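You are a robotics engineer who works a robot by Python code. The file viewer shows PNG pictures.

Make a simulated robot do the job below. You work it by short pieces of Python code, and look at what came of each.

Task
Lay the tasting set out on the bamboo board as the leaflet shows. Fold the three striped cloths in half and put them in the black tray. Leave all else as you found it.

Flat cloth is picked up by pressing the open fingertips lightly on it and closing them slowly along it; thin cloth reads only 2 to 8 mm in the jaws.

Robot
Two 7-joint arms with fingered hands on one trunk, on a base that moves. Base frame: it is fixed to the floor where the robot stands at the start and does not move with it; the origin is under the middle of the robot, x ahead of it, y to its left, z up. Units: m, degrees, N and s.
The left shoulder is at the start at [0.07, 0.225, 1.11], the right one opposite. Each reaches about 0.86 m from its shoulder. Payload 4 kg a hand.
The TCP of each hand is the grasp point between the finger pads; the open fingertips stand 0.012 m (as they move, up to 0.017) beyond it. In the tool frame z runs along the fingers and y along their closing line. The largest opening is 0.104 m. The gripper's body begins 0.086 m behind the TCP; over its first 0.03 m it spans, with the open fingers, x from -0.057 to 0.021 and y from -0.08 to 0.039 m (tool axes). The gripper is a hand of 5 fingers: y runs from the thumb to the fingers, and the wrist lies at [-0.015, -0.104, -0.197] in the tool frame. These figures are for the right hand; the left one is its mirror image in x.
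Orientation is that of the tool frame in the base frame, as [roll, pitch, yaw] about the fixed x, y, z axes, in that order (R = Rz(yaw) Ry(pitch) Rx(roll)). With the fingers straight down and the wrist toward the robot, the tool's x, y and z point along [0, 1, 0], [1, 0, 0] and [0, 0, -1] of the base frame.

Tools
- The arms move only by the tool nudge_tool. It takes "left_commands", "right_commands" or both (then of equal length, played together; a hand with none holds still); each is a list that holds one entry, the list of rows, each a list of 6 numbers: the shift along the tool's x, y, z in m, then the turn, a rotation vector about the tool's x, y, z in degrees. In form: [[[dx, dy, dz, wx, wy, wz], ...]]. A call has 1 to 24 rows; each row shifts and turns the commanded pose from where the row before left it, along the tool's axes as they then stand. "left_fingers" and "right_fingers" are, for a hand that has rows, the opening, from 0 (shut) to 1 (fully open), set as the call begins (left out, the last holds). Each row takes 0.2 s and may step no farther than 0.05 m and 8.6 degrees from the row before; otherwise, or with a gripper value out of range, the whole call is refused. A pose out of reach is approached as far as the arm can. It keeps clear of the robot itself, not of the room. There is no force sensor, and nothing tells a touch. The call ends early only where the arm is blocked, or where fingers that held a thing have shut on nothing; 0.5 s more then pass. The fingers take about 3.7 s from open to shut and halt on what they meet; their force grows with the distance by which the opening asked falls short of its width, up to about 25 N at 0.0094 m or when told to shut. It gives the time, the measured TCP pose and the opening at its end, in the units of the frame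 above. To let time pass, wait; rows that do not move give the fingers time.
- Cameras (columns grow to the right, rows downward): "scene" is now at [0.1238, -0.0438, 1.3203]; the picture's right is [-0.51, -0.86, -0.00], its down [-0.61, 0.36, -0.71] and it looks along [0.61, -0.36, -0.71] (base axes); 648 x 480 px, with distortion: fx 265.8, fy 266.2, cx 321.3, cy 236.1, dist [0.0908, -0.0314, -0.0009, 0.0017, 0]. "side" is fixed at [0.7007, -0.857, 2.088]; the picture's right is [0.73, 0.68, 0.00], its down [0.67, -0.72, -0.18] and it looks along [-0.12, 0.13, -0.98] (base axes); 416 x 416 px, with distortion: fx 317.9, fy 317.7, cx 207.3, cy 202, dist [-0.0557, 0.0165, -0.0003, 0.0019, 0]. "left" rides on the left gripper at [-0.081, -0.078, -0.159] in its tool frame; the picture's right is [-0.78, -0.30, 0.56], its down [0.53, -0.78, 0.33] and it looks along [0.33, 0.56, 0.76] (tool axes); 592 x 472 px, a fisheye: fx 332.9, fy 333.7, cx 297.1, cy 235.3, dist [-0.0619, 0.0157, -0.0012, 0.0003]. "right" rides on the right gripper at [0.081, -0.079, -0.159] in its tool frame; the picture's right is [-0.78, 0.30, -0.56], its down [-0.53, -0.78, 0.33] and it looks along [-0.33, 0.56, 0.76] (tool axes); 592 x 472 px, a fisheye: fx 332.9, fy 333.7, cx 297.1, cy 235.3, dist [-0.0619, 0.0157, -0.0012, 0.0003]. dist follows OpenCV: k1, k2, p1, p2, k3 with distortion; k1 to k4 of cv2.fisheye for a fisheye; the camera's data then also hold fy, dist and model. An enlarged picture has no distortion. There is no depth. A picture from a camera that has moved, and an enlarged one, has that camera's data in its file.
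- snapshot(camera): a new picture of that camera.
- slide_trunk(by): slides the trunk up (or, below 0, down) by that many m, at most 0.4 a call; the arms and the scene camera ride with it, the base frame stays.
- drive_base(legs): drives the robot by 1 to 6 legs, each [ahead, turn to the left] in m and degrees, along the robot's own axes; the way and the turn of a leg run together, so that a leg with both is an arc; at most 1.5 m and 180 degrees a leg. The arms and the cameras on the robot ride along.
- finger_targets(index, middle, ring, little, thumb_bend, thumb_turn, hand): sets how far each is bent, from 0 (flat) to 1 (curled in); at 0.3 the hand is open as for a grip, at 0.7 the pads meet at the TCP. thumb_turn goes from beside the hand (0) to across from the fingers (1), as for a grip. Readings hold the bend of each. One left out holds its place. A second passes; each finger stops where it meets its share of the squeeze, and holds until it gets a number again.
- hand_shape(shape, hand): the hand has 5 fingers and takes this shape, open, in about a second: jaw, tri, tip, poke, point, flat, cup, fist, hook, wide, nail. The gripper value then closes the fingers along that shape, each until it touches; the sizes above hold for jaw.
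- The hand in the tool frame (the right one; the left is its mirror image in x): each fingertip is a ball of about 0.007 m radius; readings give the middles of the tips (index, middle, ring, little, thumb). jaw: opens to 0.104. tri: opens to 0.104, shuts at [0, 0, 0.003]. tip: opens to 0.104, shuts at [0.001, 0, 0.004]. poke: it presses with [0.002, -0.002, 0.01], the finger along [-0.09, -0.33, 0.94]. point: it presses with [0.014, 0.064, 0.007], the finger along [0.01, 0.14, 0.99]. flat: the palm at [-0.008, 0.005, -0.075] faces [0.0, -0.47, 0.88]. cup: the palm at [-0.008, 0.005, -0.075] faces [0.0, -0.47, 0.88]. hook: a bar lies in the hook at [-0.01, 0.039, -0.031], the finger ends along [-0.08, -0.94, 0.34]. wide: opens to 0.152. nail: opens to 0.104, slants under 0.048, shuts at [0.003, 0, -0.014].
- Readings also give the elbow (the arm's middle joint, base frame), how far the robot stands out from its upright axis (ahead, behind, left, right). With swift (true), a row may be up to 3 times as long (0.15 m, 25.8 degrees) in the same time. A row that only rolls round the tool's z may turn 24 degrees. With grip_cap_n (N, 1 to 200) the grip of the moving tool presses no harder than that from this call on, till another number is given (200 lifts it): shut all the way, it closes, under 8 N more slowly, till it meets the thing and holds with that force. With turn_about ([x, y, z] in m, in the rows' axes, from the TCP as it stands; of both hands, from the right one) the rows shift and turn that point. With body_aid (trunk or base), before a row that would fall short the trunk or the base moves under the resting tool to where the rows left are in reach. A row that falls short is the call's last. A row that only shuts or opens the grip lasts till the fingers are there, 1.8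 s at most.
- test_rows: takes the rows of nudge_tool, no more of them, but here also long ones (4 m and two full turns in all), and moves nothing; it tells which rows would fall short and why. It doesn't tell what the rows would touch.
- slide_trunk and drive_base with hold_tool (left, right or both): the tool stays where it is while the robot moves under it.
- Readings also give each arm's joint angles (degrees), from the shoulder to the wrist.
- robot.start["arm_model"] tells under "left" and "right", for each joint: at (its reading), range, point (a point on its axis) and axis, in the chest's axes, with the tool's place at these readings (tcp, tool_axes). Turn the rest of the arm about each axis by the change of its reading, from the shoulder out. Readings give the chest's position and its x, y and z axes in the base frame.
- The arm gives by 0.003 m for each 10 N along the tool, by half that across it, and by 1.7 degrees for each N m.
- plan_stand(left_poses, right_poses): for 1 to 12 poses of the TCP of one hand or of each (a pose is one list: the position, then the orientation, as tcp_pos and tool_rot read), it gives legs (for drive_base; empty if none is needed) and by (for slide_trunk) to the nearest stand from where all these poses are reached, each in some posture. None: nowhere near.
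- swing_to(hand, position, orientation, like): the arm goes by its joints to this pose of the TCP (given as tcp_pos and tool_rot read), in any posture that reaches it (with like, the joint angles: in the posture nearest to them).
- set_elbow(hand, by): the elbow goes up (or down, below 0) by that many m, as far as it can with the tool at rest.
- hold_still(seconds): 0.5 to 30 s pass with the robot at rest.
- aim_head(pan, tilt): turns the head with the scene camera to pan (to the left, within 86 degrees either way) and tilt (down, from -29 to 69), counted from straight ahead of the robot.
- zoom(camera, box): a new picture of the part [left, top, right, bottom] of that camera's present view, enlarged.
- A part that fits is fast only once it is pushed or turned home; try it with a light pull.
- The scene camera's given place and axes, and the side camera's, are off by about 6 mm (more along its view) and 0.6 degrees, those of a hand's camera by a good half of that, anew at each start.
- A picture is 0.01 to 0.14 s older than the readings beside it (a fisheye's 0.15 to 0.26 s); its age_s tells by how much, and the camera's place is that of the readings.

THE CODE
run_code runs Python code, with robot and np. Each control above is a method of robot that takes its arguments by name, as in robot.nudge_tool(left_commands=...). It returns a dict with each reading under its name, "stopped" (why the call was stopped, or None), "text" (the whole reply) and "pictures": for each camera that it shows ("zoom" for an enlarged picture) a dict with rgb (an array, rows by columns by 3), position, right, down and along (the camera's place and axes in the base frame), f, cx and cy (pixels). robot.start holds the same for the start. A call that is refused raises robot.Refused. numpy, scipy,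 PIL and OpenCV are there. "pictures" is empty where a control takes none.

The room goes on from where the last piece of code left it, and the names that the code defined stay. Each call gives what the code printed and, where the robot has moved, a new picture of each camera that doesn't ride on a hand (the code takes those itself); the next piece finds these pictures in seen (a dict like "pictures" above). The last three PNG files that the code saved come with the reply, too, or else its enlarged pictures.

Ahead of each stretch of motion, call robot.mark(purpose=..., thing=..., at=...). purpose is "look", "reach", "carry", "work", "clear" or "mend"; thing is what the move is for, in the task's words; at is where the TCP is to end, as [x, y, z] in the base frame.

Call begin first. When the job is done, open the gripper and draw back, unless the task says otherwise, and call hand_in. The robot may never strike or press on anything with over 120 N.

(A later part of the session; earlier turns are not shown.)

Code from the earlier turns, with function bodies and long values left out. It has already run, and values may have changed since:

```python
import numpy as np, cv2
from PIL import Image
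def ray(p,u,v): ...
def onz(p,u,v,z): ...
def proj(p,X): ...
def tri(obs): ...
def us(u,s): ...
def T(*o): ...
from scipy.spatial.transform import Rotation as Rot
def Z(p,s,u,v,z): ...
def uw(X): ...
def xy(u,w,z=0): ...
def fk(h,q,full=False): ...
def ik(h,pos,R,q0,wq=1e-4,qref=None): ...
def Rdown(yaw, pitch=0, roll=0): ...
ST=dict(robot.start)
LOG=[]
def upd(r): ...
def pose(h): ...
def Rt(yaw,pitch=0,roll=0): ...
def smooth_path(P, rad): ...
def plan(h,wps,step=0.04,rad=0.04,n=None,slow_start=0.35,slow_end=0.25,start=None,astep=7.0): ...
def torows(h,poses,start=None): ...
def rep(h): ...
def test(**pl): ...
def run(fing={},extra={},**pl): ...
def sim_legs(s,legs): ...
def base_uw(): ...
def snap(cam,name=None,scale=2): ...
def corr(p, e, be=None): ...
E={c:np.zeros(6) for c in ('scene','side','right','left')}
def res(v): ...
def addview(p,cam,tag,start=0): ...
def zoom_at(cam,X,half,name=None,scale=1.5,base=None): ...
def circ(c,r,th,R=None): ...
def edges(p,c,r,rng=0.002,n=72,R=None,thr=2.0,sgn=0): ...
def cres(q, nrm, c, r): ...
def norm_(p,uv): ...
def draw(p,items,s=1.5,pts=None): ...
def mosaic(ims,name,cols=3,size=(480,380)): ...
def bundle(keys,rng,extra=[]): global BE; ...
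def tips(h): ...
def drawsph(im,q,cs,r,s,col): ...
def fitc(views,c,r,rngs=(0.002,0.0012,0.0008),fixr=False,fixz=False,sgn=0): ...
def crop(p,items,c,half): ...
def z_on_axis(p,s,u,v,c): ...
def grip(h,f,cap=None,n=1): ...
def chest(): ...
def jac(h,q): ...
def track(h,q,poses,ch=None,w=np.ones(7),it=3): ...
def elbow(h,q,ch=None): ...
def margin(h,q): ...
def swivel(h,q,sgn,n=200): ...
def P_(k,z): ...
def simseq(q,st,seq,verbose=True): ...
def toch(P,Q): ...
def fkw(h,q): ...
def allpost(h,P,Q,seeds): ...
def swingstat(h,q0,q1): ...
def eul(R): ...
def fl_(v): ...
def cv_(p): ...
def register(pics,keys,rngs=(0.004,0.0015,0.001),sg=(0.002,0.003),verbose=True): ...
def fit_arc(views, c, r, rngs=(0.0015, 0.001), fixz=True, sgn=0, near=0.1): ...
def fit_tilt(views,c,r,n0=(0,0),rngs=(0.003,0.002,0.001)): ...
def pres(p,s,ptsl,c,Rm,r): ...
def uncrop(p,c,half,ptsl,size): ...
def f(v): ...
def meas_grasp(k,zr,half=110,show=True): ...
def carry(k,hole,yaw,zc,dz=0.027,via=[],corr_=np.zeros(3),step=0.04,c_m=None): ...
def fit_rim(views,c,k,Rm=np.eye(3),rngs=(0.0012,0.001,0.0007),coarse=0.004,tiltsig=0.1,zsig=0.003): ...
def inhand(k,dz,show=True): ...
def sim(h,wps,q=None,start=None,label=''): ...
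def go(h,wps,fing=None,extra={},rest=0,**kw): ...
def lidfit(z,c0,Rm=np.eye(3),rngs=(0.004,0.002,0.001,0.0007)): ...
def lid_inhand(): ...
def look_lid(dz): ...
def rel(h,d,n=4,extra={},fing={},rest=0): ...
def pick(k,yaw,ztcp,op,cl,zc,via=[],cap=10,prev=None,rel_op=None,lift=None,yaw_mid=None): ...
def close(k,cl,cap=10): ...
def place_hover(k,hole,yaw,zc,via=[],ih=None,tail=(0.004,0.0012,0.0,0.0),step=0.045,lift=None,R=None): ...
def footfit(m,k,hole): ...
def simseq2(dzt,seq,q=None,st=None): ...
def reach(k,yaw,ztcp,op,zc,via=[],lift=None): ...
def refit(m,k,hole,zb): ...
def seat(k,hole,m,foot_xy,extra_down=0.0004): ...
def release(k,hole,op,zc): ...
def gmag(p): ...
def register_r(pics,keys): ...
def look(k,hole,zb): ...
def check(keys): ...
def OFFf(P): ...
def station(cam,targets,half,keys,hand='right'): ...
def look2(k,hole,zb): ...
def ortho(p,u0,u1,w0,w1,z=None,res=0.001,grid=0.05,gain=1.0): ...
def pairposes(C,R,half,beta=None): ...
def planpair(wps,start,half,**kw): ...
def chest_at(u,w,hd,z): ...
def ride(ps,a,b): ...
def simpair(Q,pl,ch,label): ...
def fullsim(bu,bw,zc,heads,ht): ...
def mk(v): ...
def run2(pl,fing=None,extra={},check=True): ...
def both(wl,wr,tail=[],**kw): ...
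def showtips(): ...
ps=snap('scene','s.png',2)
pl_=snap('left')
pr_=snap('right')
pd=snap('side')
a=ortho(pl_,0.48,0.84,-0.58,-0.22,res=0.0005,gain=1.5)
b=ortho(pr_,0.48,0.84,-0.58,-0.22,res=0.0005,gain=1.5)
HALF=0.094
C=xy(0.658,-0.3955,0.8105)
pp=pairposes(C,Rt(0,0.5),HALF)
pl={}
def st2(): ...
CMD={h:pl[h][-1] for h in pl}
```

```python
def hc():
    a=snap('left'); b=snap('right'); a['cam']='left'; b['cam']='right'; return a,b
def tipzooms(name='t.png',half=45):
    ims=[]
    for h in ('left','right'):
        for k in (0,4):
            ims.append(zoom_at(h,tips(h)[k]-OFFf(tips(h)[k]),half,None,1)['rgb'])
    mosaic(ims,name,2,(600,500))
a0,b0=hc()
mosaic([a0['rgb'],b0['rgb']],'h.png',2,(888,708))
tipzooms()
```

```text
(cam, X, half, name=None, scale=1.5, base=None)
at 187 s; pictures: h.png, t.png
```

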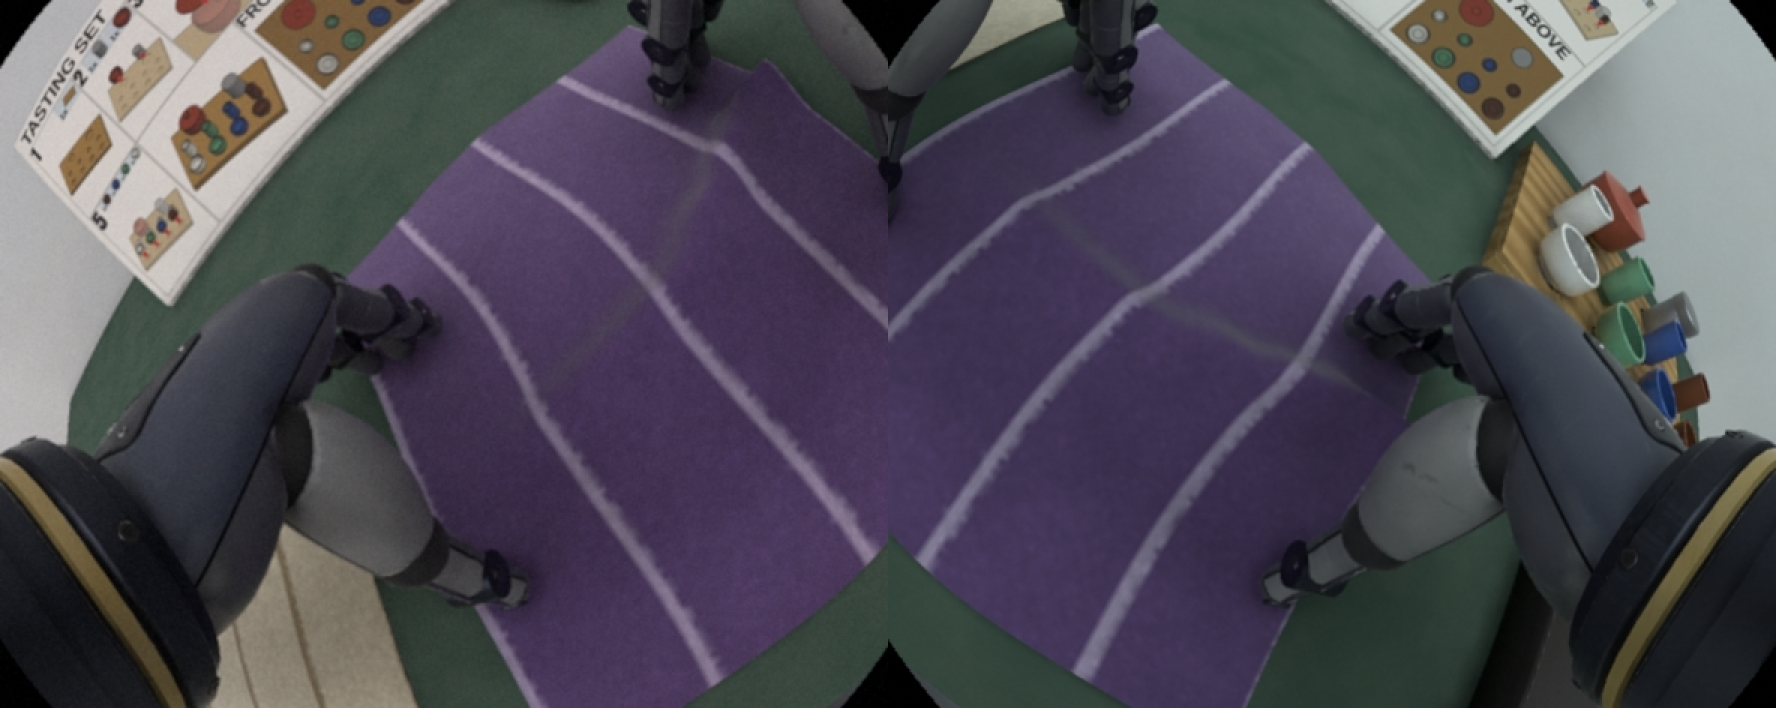

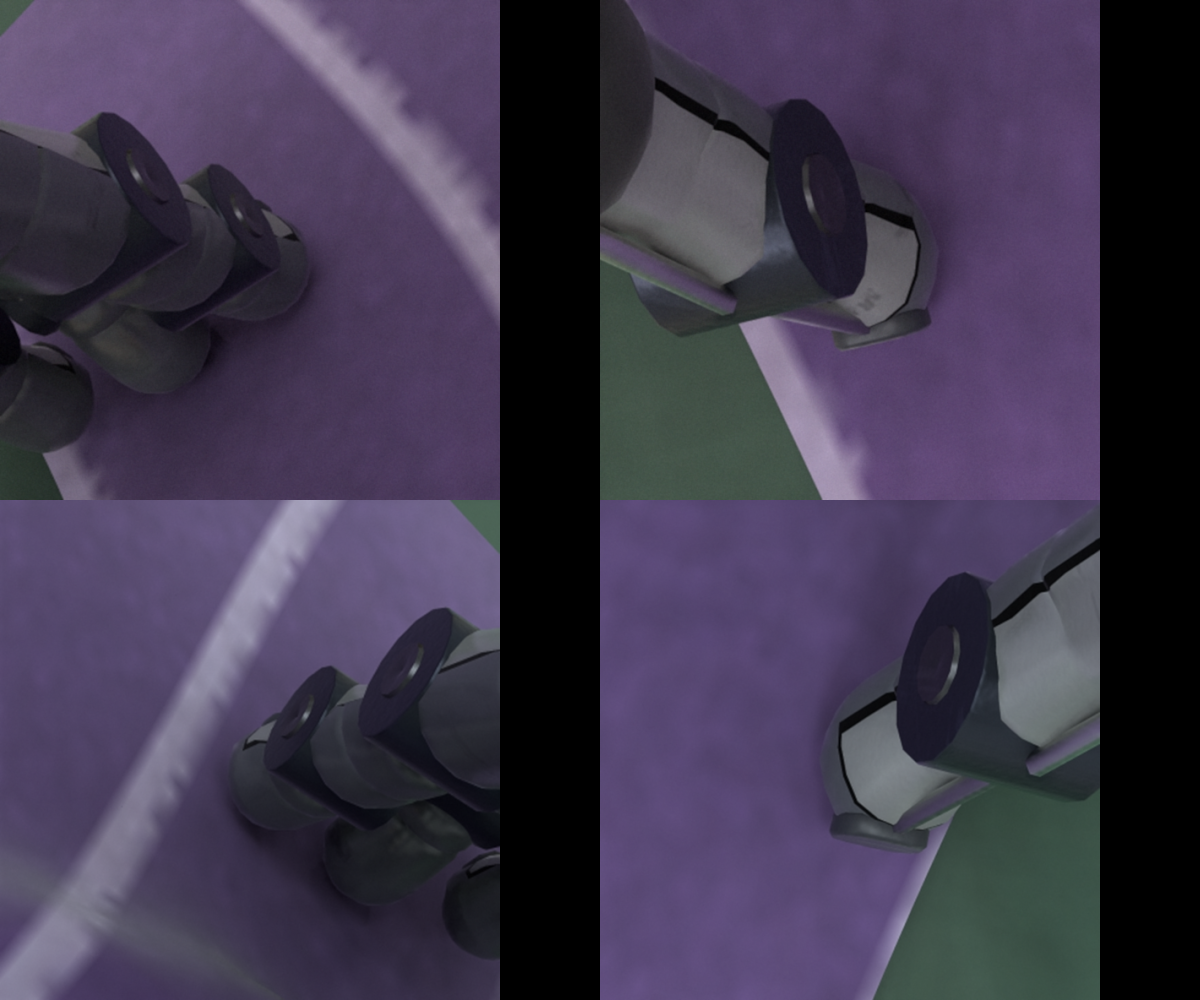

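```python
def closeto(f,dz=0.0,n=1,cap=None,fr=None):
    kw={}
    for h in ('left','right'):
        q,Q=CMD[h]; d=dz[h] if isinstance(dz,dict) else dz
        ps_=[(q+np.array([0,0,d*(i+1)/n]),Q) for i in range(n)]
        kw[h+'_commands']=[torows(h,ps_,start=CMD[h])]; kw[h+'_fingers']=float(f[h] if isinstance(f,dict) else f); CMD[h]=ps_[-1]
    if cap: kw['grip_cap_n']=cap
    r=upd(robot.nudge_tool(**kw)); print('t',ST['clock'],r['stopped']); st2(); return r
def look2(name='o.png',u=(0.48,0.84),w=(-0.58,-0.22)):
    a,b=hc()
    o=np.hstack([ortho(a,*u,*w,res=0.0005,gain=1.5),ortho(b,*u,*w,res=0.0005,gain=1.5)]); Image.fromarray(o).save(name)
    mosaic([a['rgb'],b['rgb']],'h.png',2,(888,708)); return a,b
closeto(0.72)
a1,b1=look2()
```

```text
t 189.1 stopped in row 1 (left hand): the held thing left the tool; the commanded pose is now the measured one
left dz mm 1.9 rot [-0.21 -0.09 -0.01] gap 0.0792 tipz [0.8088 0.8085 0.8129 0.8083] y [ 0.0448  0.0428  0.0449 -0.0515] z [0.0041 0.0044 0.     0.0035]
right dz mm 2.3 rot [ 0.39 -0.01 -0.01] gap 0.0456 tipz [0.8095 0.8094 0.8125 0.8094] y [ 0.0273  0.0322  0.026  -0.0324] z [0.0033 0.0035 0.0004 0.0033]
at 189 s; pictures: scene, side, o.png, h.png
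```

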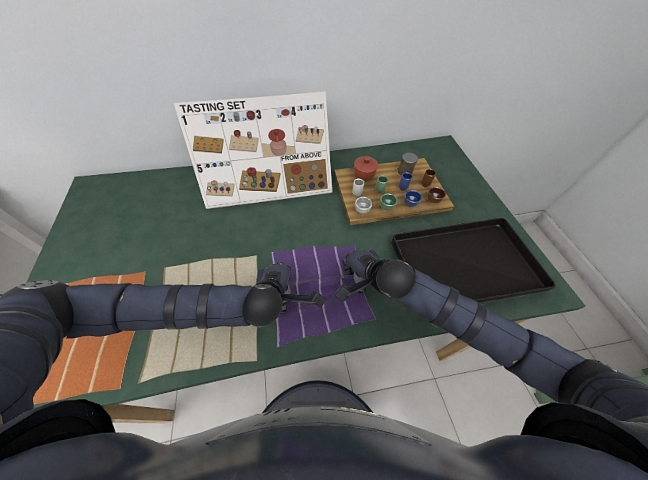

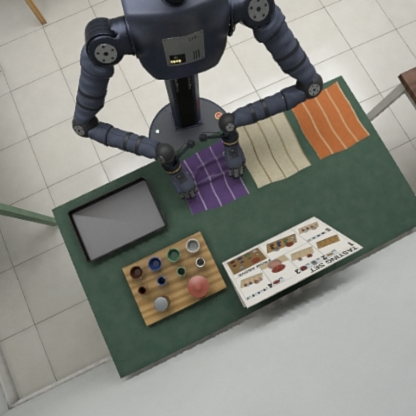

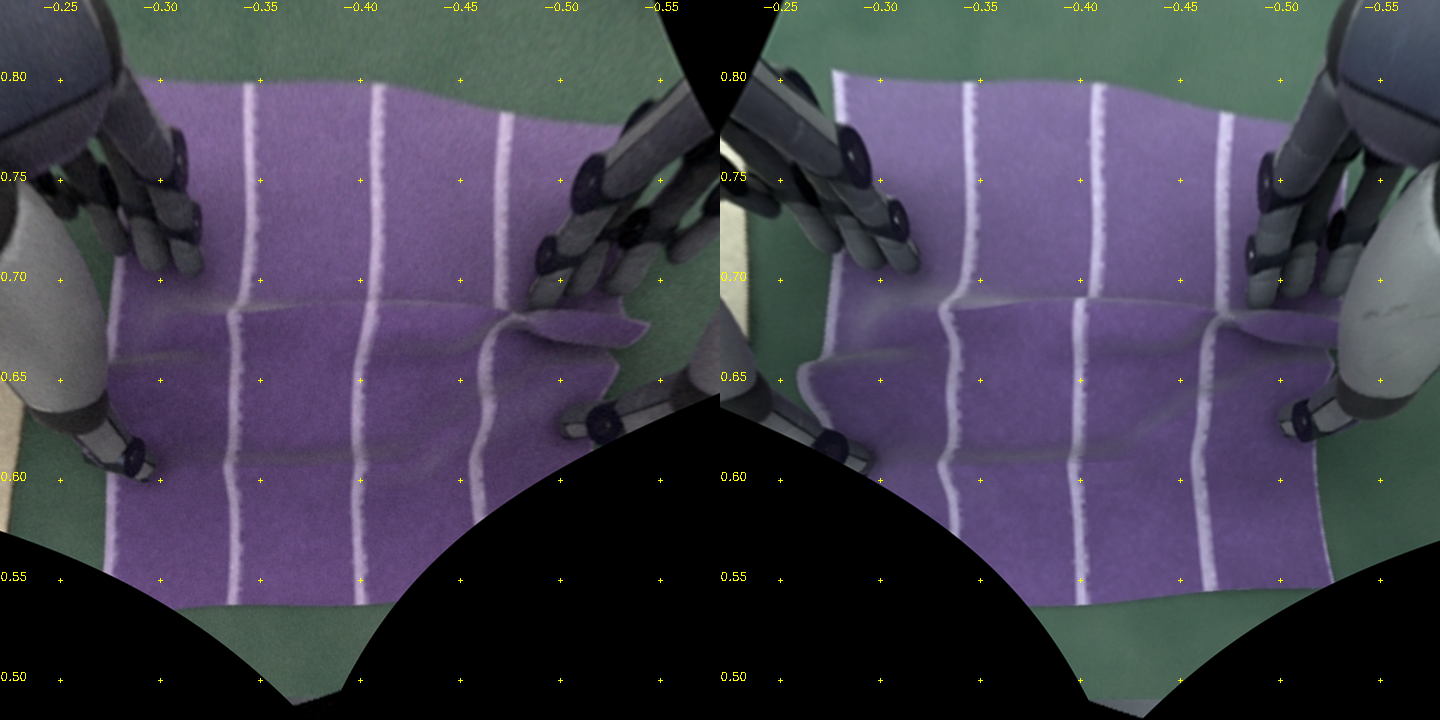

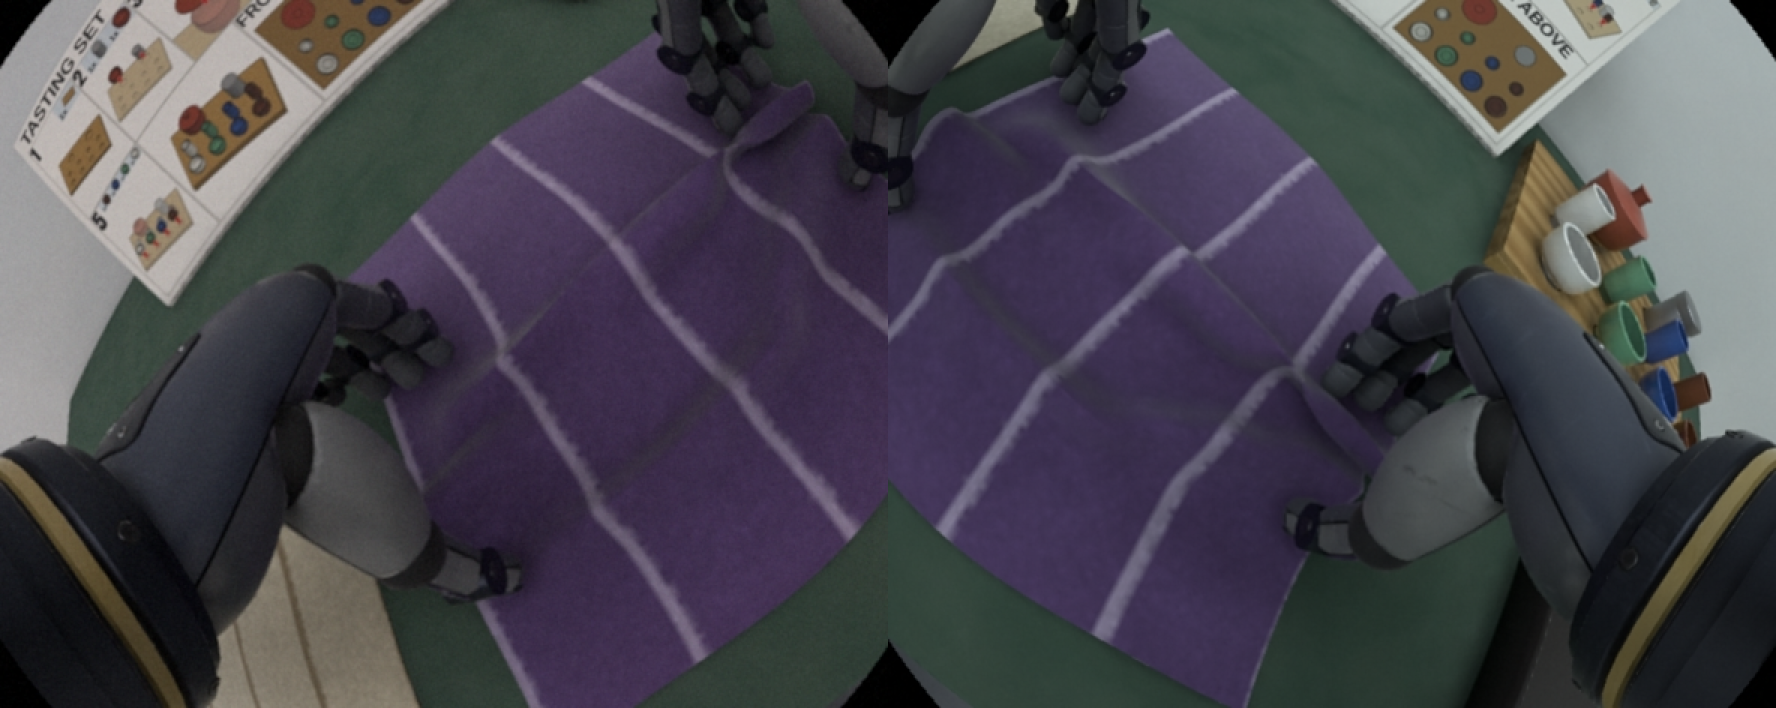

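```python
r=robot.snapshot(camera='scene'); print(r['text'][:2500]); print({k:v for k,v in ST.items() if 'stopped' in k or 'bend' in k})
tipzooms(half=70)
```

```text
taken
{'stopped': 'stopped in row 1 (left hand): the held thing left the tool; the commanded pose is now the measured one', 'left_bend': [0.41, 0.42, 0.41, 0.42, 0.38, 0.99], 'right_bend': [0.54, 0.51, 0.56, 0.56, 0.52, 1.0], 'stopped in row 1 (right hand)': 'the held thing left the tool; the commanded pose is now the measured one', 'stopped in row 1 (left hand)': 'the held thing left the tool; the commanded pose is now the measured one'}
at 189 s; pictures: t.png
```

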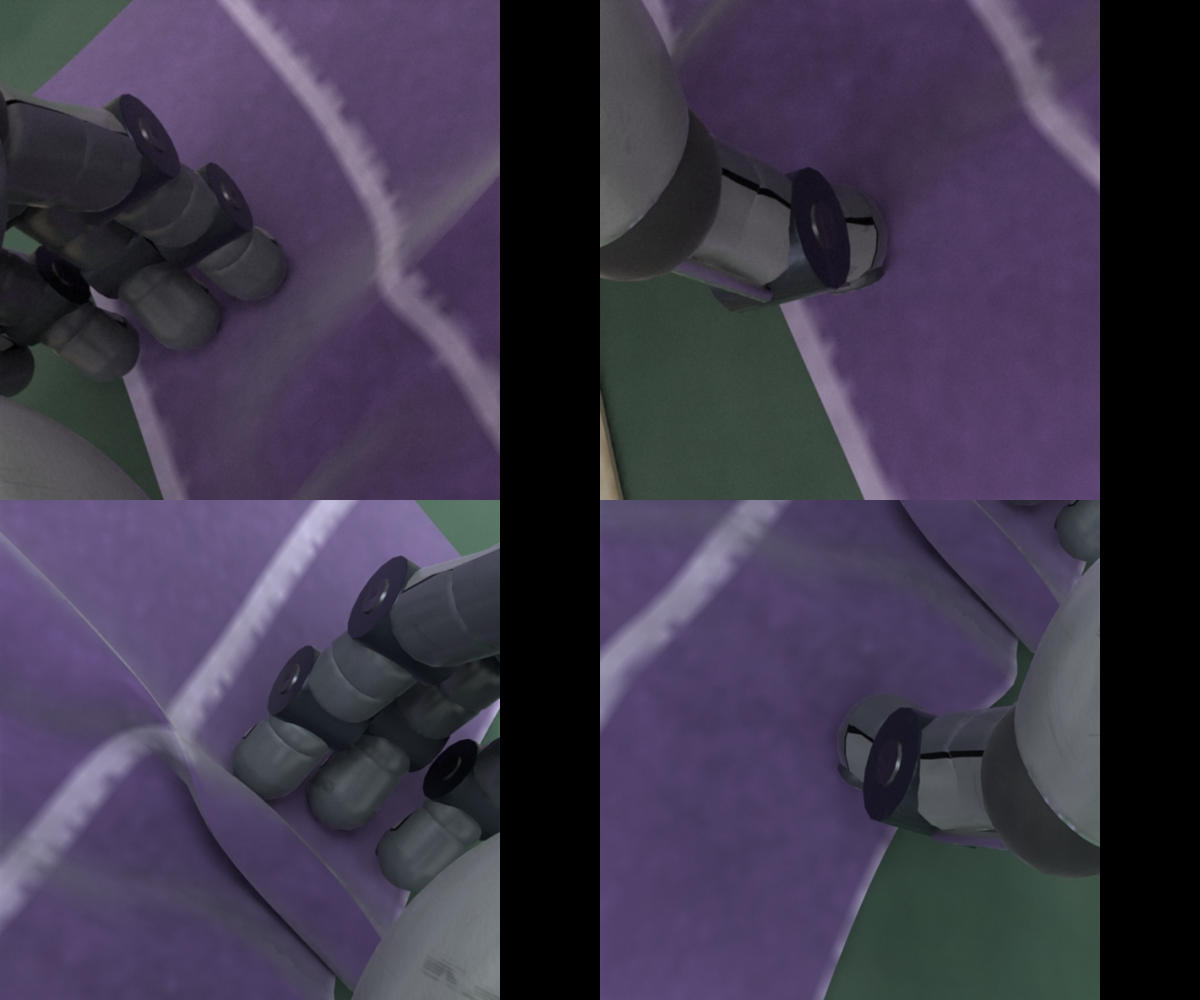

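```python
print(LOG[-1].get('text'))
rows=[]
for L in LOG:
    for h in ('left','right'):
        if h+'_fingertips' in L and h+'_finger_gap' in L:
            t=np.array(L[h+'_fingertips']); rows.append((L.get(h+'_shape'),h,L[h+'_finger_gap'],t[0,1],t[0,2],t[1,1],t[1,2],t[4,1],t[4,2],L.get('clock')))
seen_=set()
for r_ in sorted(rows,key=lambda x:(str(x[0]),x[2])):
    key=r_[:9]
    if key in seen_ or r_[0] not in('jaw','tri'): continue
    seen_.add(key)
    if r_[2]<0.1: print(r_)
```

```text
21), np.float64(0.0035), np.float64(0.0177), np.float64(0.0044), np.float64(-0.0216), np.float64(0.0023), 88.2)
('tri', 'right', 0.0249, np.float64(0.02), np.float64(0.0049), np.float64(0.0178), np.float64(0.0041), np.float64(-0.0234), np.float64(0.0032), 99.7)
('tri', 'right', 0.0249, np.float64(0.0192), np.float64(0.0043), np.float64(0.0168), np.float64(0.0047), np.float64(-0.0233), np.float64(0.0027), 112.0)
('tri', 'right', 0.0252, np.float64(0.021), np.float64(0.0035), np.float64(0.0177), np.float64(0.0044), np.float64(-0.0229), np.float64(0.0034), 84.6)
('tri', 'right', 0.0252, np.float64(0.021), np.float64(0.0035), np.float64(0.0177), np.float64(0.0044), np.float64(-0.0216), np.float64(0.0023), 89.7)
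('tri', 'right', 0.0264, np.float64(0.0197), np.float64(0.0042), np.float64(0.0178), np.float64(0.0041), np.float64(-0.0225), np.float64(0.0024), 96.3)
('tri', 'right', 0.0264, np.float64(0.0197), np.float64(0.0042), np.float64(0.0178), np.float64(0.0025), np.float64(-0.0233), np.float64(0.0027), 107.1)
('tri', 'right', 0.0273, np.float64(0.0224), np.float64(0.0043), np.float64(0.0191), np.float64(0.003), np.float64(-0.0207), np.float64(0.0036), 76.2)
('tri', 'right', 0.0291, np.float64(0.0221), np.float64(0.0043), np.float64(0.0196), np.float64(0.0034), np.float64(-0.02), np.float64(0.0024), 73.0)
('tri', 'right', 0.0363, np.float64(0.0252), np.float64(0.0038), np.float64(0.0247), np.float64(0.0044), np.float64(-0.0265), np.float64(0.0024), 60.4)
('tri', 'right', 0.0405, np.float64(0.0284), np.float64(0.0044), np.float64(0.0279), np.float64(0.0031), np.float64(-0.0289), np.float64(0.0026), 69.6)
('tri', 'right', 0.0408, np.float64(0.0269), np.float64(0.0036), np.float64(0.0258), np.float64(0.004), np.float64(-0.0308), np.float64(0.0032), 120.8)
('tri', 'right', 0.0411, np.float64(0.0269), np.float64(0.0036), np.float64(0.0258), np.float64(0.004), np.float64(-0.0303), np.float64(0.0033), 117.6)
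('tri', 'right', 0.0411, np.float64(0.0269), np.float64(0.0036), np.float64(0.0248), np.float64(0.0041), np.float64(-0.0315), np.float64(0.0035), 122.2)
('tri', 'right', 0.0411, np.float64(0.0267), np.float64(0.0039), np.float64(0.0268), np.float64(0.0048), np.float64(-0.0297), np.float64(0.0027), 142.3)
('tri', 'right', 0.0411, np.float64(0.0267), np.float64(0.0039), np.float64(0.0268), np.float64(0.0048), np.float64(-0.0302), np.float64(0.0027), 143.6)
('tri', 'right', 0.0411, np.float64(0.0271), np.float64(0.003), np.float64(0.027), np.float64(0.0037), np.float64(-0.0304), np.float64(0.0031), 149.4)
('tri', 'right', 0.0414, np.float64(0.028), np.float64(0.0041), np.float64(0.0258), np.float64(0.0033), np.float64(-0.0318), np.float64(0.0024), 132.2)
('tri', 'right', 0.0417, np.float64(0.0267), np.float64(0.0039), np.float64(0.0282), np.float64(0.0038), np.float64(-0.0297), np.float64(0.0027), 139.5)
('tri', 'right', 0.042, np.float64(0.028), np.float64(0.0041), np.float64(0.0258), np.float64(0.0033), np.float64(-0.0314), np.float64(0.0034), 128.2)
('tri', 'right', 0.0453, np.float64(0.03), np.float64(0.0044), np.float64(0.0301), np.float64(0.0034), np.float64(-0.0312), np.float64(0.0029), 170.6)
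('tri', 'right', 0.0462, np.float64(0.03), np.float64(0.0044), np.float64(0.0301), np.float64(0.0034), np.float64(-0.0315), np.float64(0.0026), 169.9)
('tri', 'left', 0.0465, np.float64(0.0299), np.float64(0.0038), np.float64(0.0299), np.float64(0.0028), np.float64(-0.0298), np.float64(0.0035), 169.9)
('tri', 'left', 0.0465, np.float64(0.0299), np.float64(0.0038), np.float64(0.0299), np.float64(0.0028), np.float64(-0.0314), np.float64(0.0028), 170.6)
('tri', 'right', 0.0501, np.float64(0.0462), np.float64(0.005), np.float64(0.0419), np.float64(0.0038), np.float64(-0.0145), np.float64(0.002), 31.9)
('tri', 'right', 0.0501, np.float64(0.0462), np.float64(0.005), np.float64(0.0418), np.float64(0.0035), np.float64(-0.0145), np.float64(0.002), 32.8)
('tri', 'right', 0.051, np.float64(0.0462), np.float64(0.005), np.float64(0.0419), np.float64(0.0038), np.float64(-0.0144), np.float64(0.0018), 30.0)
('tri', 'right', 0.0513, np.float64(0.0462), np.float64(0.005), np.float64(0.0419), np.float64(0.0038), np.float64(-0.0144), np.float64(0.0018), 24.4)
('tri', 'right', 0.0516, np.float64(0.0329), np.float64(0.0037), np.float64(0.0332), np.float64(0.004), np.float64(-0.0332), np.float64(0.0023), 79.3)
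('tri', 'right', 0.0519, np.float64(0.033), np.float64(0.0046), np.float64(0.0325), np.float64(0.0045), np.float64(-0.0347), np.float64(0.0024), 91.4)
('tri', 'right', 0.0522, np.float64(0.034), np.float64(0.0042), np.float64(0.0342), np.float64(0.0041), np.float64(-0.0351), np.float64(0.0031), 71.7)
('tri', 'right', 0.0522, np.float64(0.0343), np.float64(0.0039), np.float64(0.0336), np.float64(0.0036), np.float64(-0.0336), np.float64(0.0032), 102.7)
('tri', 'right', 0.0522, np.float64(0.0337), np.float64(0.0039), np.float64(0.0329), np.float64(0.0039), np.float64(-0.0336), np.float64(0.0029), 113.7)
('tri', 'right', 0.0552, np.float64(0.0359), np.float64(0.0038), np.float64(0.0354), np.float64(0.004), np.float64(-0.0356), np.float64(0.0035), 83.1)
('tri', 'right', 0.0552, np.float64(0.0352), np.float64(0.0051), np.float64(0.0351), np.float64(0.0042), np.float64(-0.0354), np.float64(0.0031), 105.6)
('tri', 'right', 0.0555, np.float64(0.0345), np.float64(0.0038), np.float64(0.0354), np.float64(0.004), np.float64(-0.0368), np.float64(0.0033), 94.8)
('tri', 'right', 0.066, np.float64(0.0423), np.float64(0.0038), np.float64(0.0402), np.float64(0.0037), np.float64(-0.0409), np.float64(0.003), 48.2)
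('tri', 'right', 0.066, np.float64(0.0423), np.float64(0.0038), np.float64(0.0389), np.float64(0.0044), np.float64(-0.0409), np.float64(0.003), 49.9)
('tri', 'right', 0.0669, np.float64(0.0411), np.float64(0.0032), np.float64(0.0407), np.float64(0.0044), np.float64(-0.042), np.float64(0.0029), 135.2)
('tri', 'right', 0.0675, np.float64(0.0415), np.float64(0.0037), np.float64(0.0416), np.float64(0.0042), np.float64(-0.0416), np.float64(0.0036), 145.1)
('tri', 'right', 0.0684, np.float64(0.0411), np.float64(0.0046), np.float64(0.0394), np.float64(0.0041), np.float64(-0.0422), np.float64(0.003), 123.7)
('tri', 'right', 0.0687, np.float64(0.0415), np.float64(0.0044), np.float64(0.0409), np.float64(0.0038), np.float64(-0.0421), np.float64(0.0028), 155.0)
('tri', 'right', 0.0732, np.float64(0.0428), np.float64(0.0034), np.float64(0.0434), np.float64(0.0046), np.float64(-0.0439), np.float64(0.0029), 126.7)
('tri', 'right', 0.0738, np.float64(0.0435), np.float64(0.0044), np.float64(0.0429), np.float64(0.0034), np.float64(-0.0441), np.float64(0.0031), 116.1)
('tri', 'right', 0.0741, np.float64(0.0435), np.float64(0.0039), np.float64(0.0439), np.float64(0.0033), np.float64(-0.0453), np.float64(0.0033), 147.9)
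('tri', 'right', 0.0744, np.float64(0.0437), np.float64(0.0038), np.float64(0.0437), np.float64(0.0043), np.float64(-0.0453), np.float64(0.0032), 138.0)
('tri', 'right', 0.0759, np.float64(0.0436), np.float64(0.0048), np.float64(0.041), np.float64(0.004), np.float64(-0.0423), np.float64(0.0034), 40.2)
('tri', 'right', 0.0759, np.float64(0.0439), np.float64(0.0044), np.float64(0.044), np.float64(0.0031), np.float64(-0.0438), np.float64(0.0031), 42.8)
('tri', 'right', 0.081, np.float64(0.0466), np.float64(0.0044), np.float64(0.0473), np.float64(0.0037), np.float64(-0.0496), np.float64(0.0026), 17.2)
('tri', 'right', 0.0813, np.float64(0.0486), np.float64(0.0046), np.float64(0.0476), np.float64(0.0033), np.float64(-0.0496), np.float64(0.0026), 18.9)
('tri', 'right', 0.0945, np.float64(0.0537), np.float64(0.0038), np.float64(0.0548), np.float64(0.0038), np.float64(-0.0553), np.float64(0.0029), 55.1)
('tri', 'right', 0.0954, np.float64(0.0552), np.float64(0.0045), np.float64(0.0555), np.float64(0.0042), np.float64(-0.0559), np.float64(0.0017), 45.1)
('tri', 'right', 0.0963, np.float64(0.0529), np.float64(0.0049), np.float64(0.0568), np.float64(0.0046), np.float64(-0.0571), np.float64(0.0025), 38.7)
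at 189 s; pictures: none, as the robot has not moved
```

```python
p,R=pose('left'); print(uw(p))
Cl=xy(0.661,-0.3955,0.8115)
q,Q=pairposes(Cl,Rt(0,-0.2),HALF)['left']
pl={'left':[(p+[0,0,0.003],Q)]+[(q+[0,0,0.004],Q)]*4}
run(**pl,fing={'left':0.6})
CMD={'left':pl['left'][-1],'right':pose('right')}
st2()
```

```text
[ 0.6577 -0.3017  0.8124]
left tcp [ 0.6613 -0.3014  0.8149] yaw -10.0 z [-0.0049  0.0026 -1.    ] gap 0.0612 elbow [0.5825 0.0341 1.077 ] q [43.1, 36.5, -92.9, 116.2, 4.8, -80.5, 92.7] t 190.8 stopped None
   err mm [ 0.3  0.1 -0.6] rows 5
left dz mm -0.6 rot [ 0.1   0.13 -0.01] gap 0.0612 tipz [0.8106 0.8106 0.8147 0.8111] y [ 0.0377  0.0382  0.0392 -0.0384] z [0.0041 0.0041 0.     0.004 ]
right dz mm 0.0 rot [0. 0. 0.] gap 0.0369 tipz [0.8094 0.8091 0.8127 0.8101] y [ 0.024   0.0266  0.0196 -0.0293] z [0.0036 0.004  0.0004 0.0028]
at 191 s; pictures: scene, side
```

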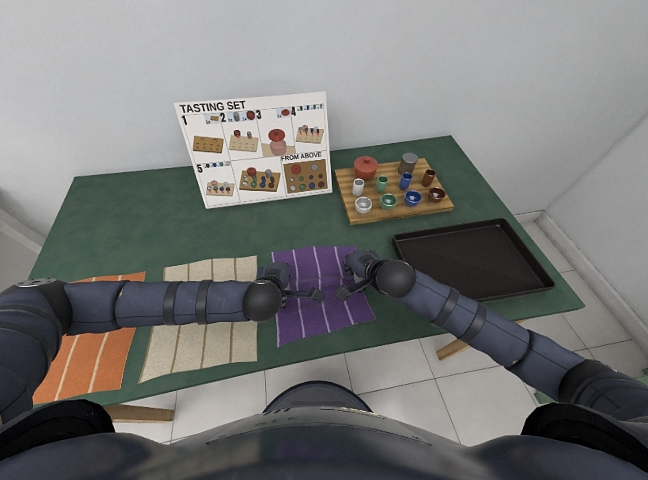

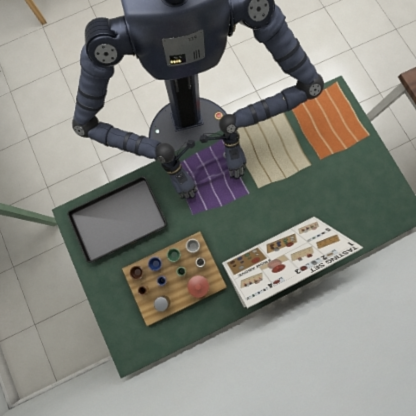

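```python
print(uw(pose('right')[0]))
q,Q=pairposes(xy(0.661,-0.3955,0.8102),Rt(0,-0.5),HALF)['left']
ls=[(q+[0,0,0.002],Q),(q,Q),(q,Q)]
pr,Rr=pose('right'); rs=[(pr+[0,0,-0.0006],Rr),(pr+[0,0,-0.0012],Rr),(pr+[0,0,-0.0012],Rr)]
upd(robot.nudge_tool(left_commands=[torows('left',ls,start=CMD['left'])],right_commands=[torows('right',rs)]))
CMD={'left':ls[-1],'right':rs[-1]}; st2()
r=closeto(0.0,n=3,cap=25)
a2,b2=look2()
```

```text
[ 0.6559 -0.4894  0.813 ]
left dz mm 2.3 rot [-0.39  0.19 -0.01] gap 0.0606 tipz [0.8083 0.8085 0.8125 0.8086] y [ 0.0377  0.0376  0.0392 -0.0384] z [0.0041 0.004  0.     0.004 ]
right dz mm 0.6 rot [-0.1  0.   0. ] gap 0.0363 tipz [0.8088 0.8085 0.8126 0.8096] y [ 0.0225  0.0251  0.019  -0.0268] z [ 0.0037  0.004  -0.0001  0.0027]
t 196.4 None
left dz mm 1.4 rot [-0.09  0.09 -0.01] gap 0.0201 tipz [0.8087 0.8091 0.8116 0.8141] y [0.0201 0.022  0.0226 0.0066] z [ 0.0028  0.0023 -0.0002 -0.0025]
right dz mm 2.4 rot [-0.4  0.1  0. ] gap 0.0042 tipz [0.8089 0.8109 0.8135 0.8148] y [ 0.0106  0.0111  0.0025 -0.0035] z [ 0.0054  0.0034  0.0007 -0.0006]
at 196 s; pictures: scene, side, o.png, h.png
```

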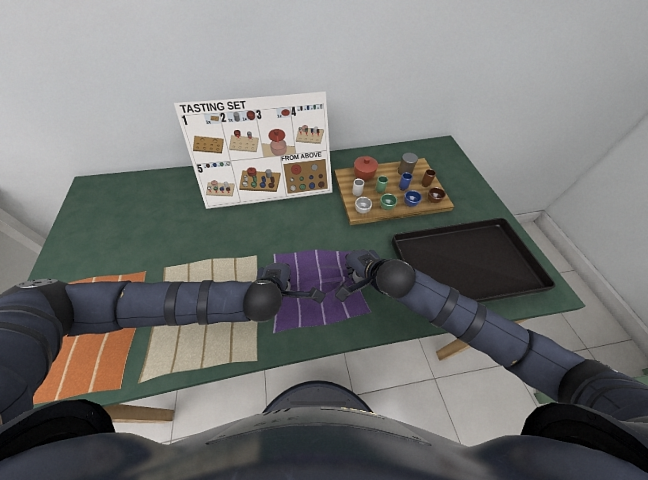

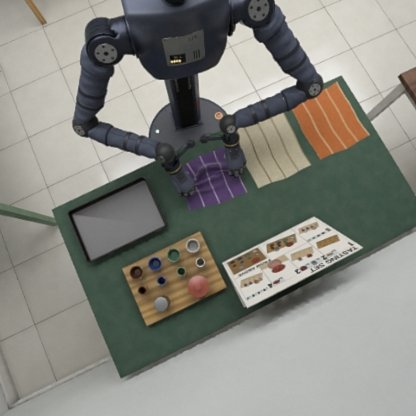

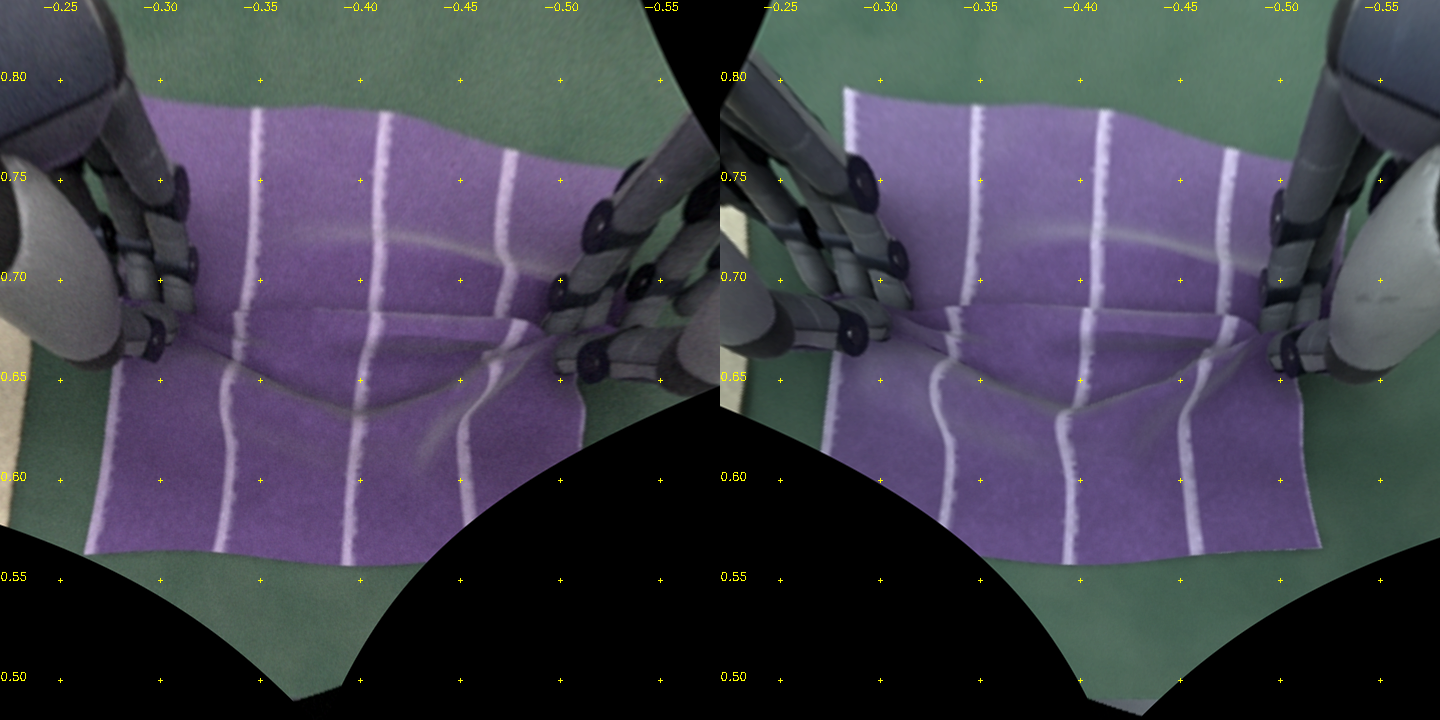

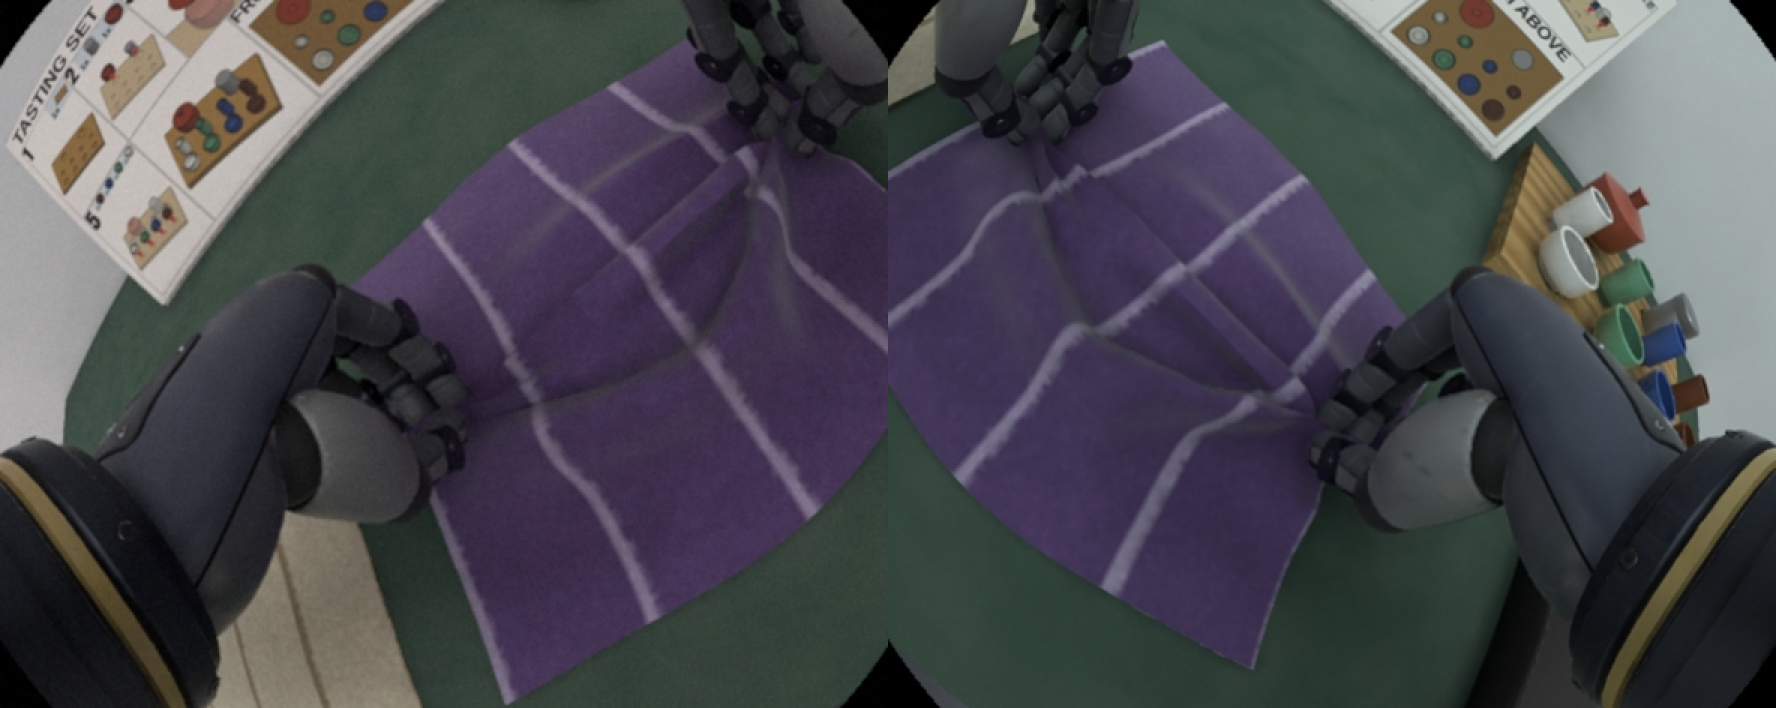

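```python
Ctop=xy(0.66,-0.40,0.992)
robot.mark(purpose='work',thing='purple striped cloth',at=[float(x) for x in Ctop])
tg=pairposes(Ctop,Rt(0,0),HALF)
# keep the two pinch points level along the depth axis
pin={h:np.array([0,(np.mean(np.array(ST[h+'_fingertips'])[:2,1])+ST[h+'_fingertips'][4][1])/2,0]) for h in tg}; print(pin)
pl={}
zs=[0.006,0.016,0.032,0.054,0.08,0.106,0.13,0.15,0.165,0.175,0.18,0.18,0.18]
for h in tg:
    q0,Q0=CMD[h]; q1,Q1=tg[h]; q1=q1-Q1@pin[h]
    pl[h]=[(np.r_[q0[:2]+(q1-q0)[:2]*z/0.18,q0[2]+(q1[2]-q0[2])*z/0.18],Q1 if z>0.02 else Q0) for z in zs]
kw={h+'_commands':[torows(h,pl[h],start=CMD[h])] for h in pl}
print(robot.test_rows(**kw)['text'][:300])
r=upd(robot.nudge_tool(**kw)); CMD={h:pl[h][-1] for h in pl}; print(r['stopped']); st2(); rep('left'); rep('right')
a3,b3=hc(); mosaic([a3['rgb'],b3['rgb']],'h.png',2,(888,708))
s=snap('scene'); s['cam']='scene'
zoom_at('scene',xy(0.66,-0.40,0.9),90,'z.png',2);
```

```text
{'left': array([0.    , 0.0138, 0.    ]), 'right': array([0.    , 0.0037, 0.    ])}
every row is in reach
left fingertips at the last pose, as now bent (base frame): [[0.509, -0.531, 0.988], [0.52, -0.518, 0.989], [0.528, -0.503, 0.991], [0.552, -0.5, 1.003], [0.5, -0.521, 0.994]]
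right fingertips at the last pose, as now bent (base frame): [[0.447, -0.697, 0.986], [0.444, -0.71, 0
None
left dz mm -0.6 rot [ 0.1  -0.   -0.01] gap 0.0183 tipz [0.988  0.9893 0.9912 0.9937] y [0.021  0.021  0.0203 0.0077] z [ 0.0034  0.0021  0.0002 -0.0023]
right dz mm -0.6 rot [-0.2  -0.1  -0.01] gap 0.0036 tipz [0.9867 0.9882 0.9908 0.9912] y [ 0.011   0.0101  0.0025 -0.0039] z [0.0047 0.0033 0.0007 0.0002]
left tcp [ 0.6469 -0.3042  0.9914] yaw -10.0 z [-0.0017  0.0003 -1.    ] gap 0.0183 elbow [0.6264 0.0231 1.129 ] q [56.4, 36.0, -79.8, 138.4, 26.1, -105.2, 89.1] t 199.2 stopped None
right tcp [ 0.6568 -0.4945  0.9914] yaw 10.0 z [ 0.0037 -0.0011 -1.    ] gap 0.0036 elbow [ 0.3905 -0.752   1.052 ] q [31.7, 35.3, -45.7, 131.7, 28.3, -90.9, 40.2] t 199.2 stopped None
at 200 s; pictures: scene, side, h.png, z.png
```

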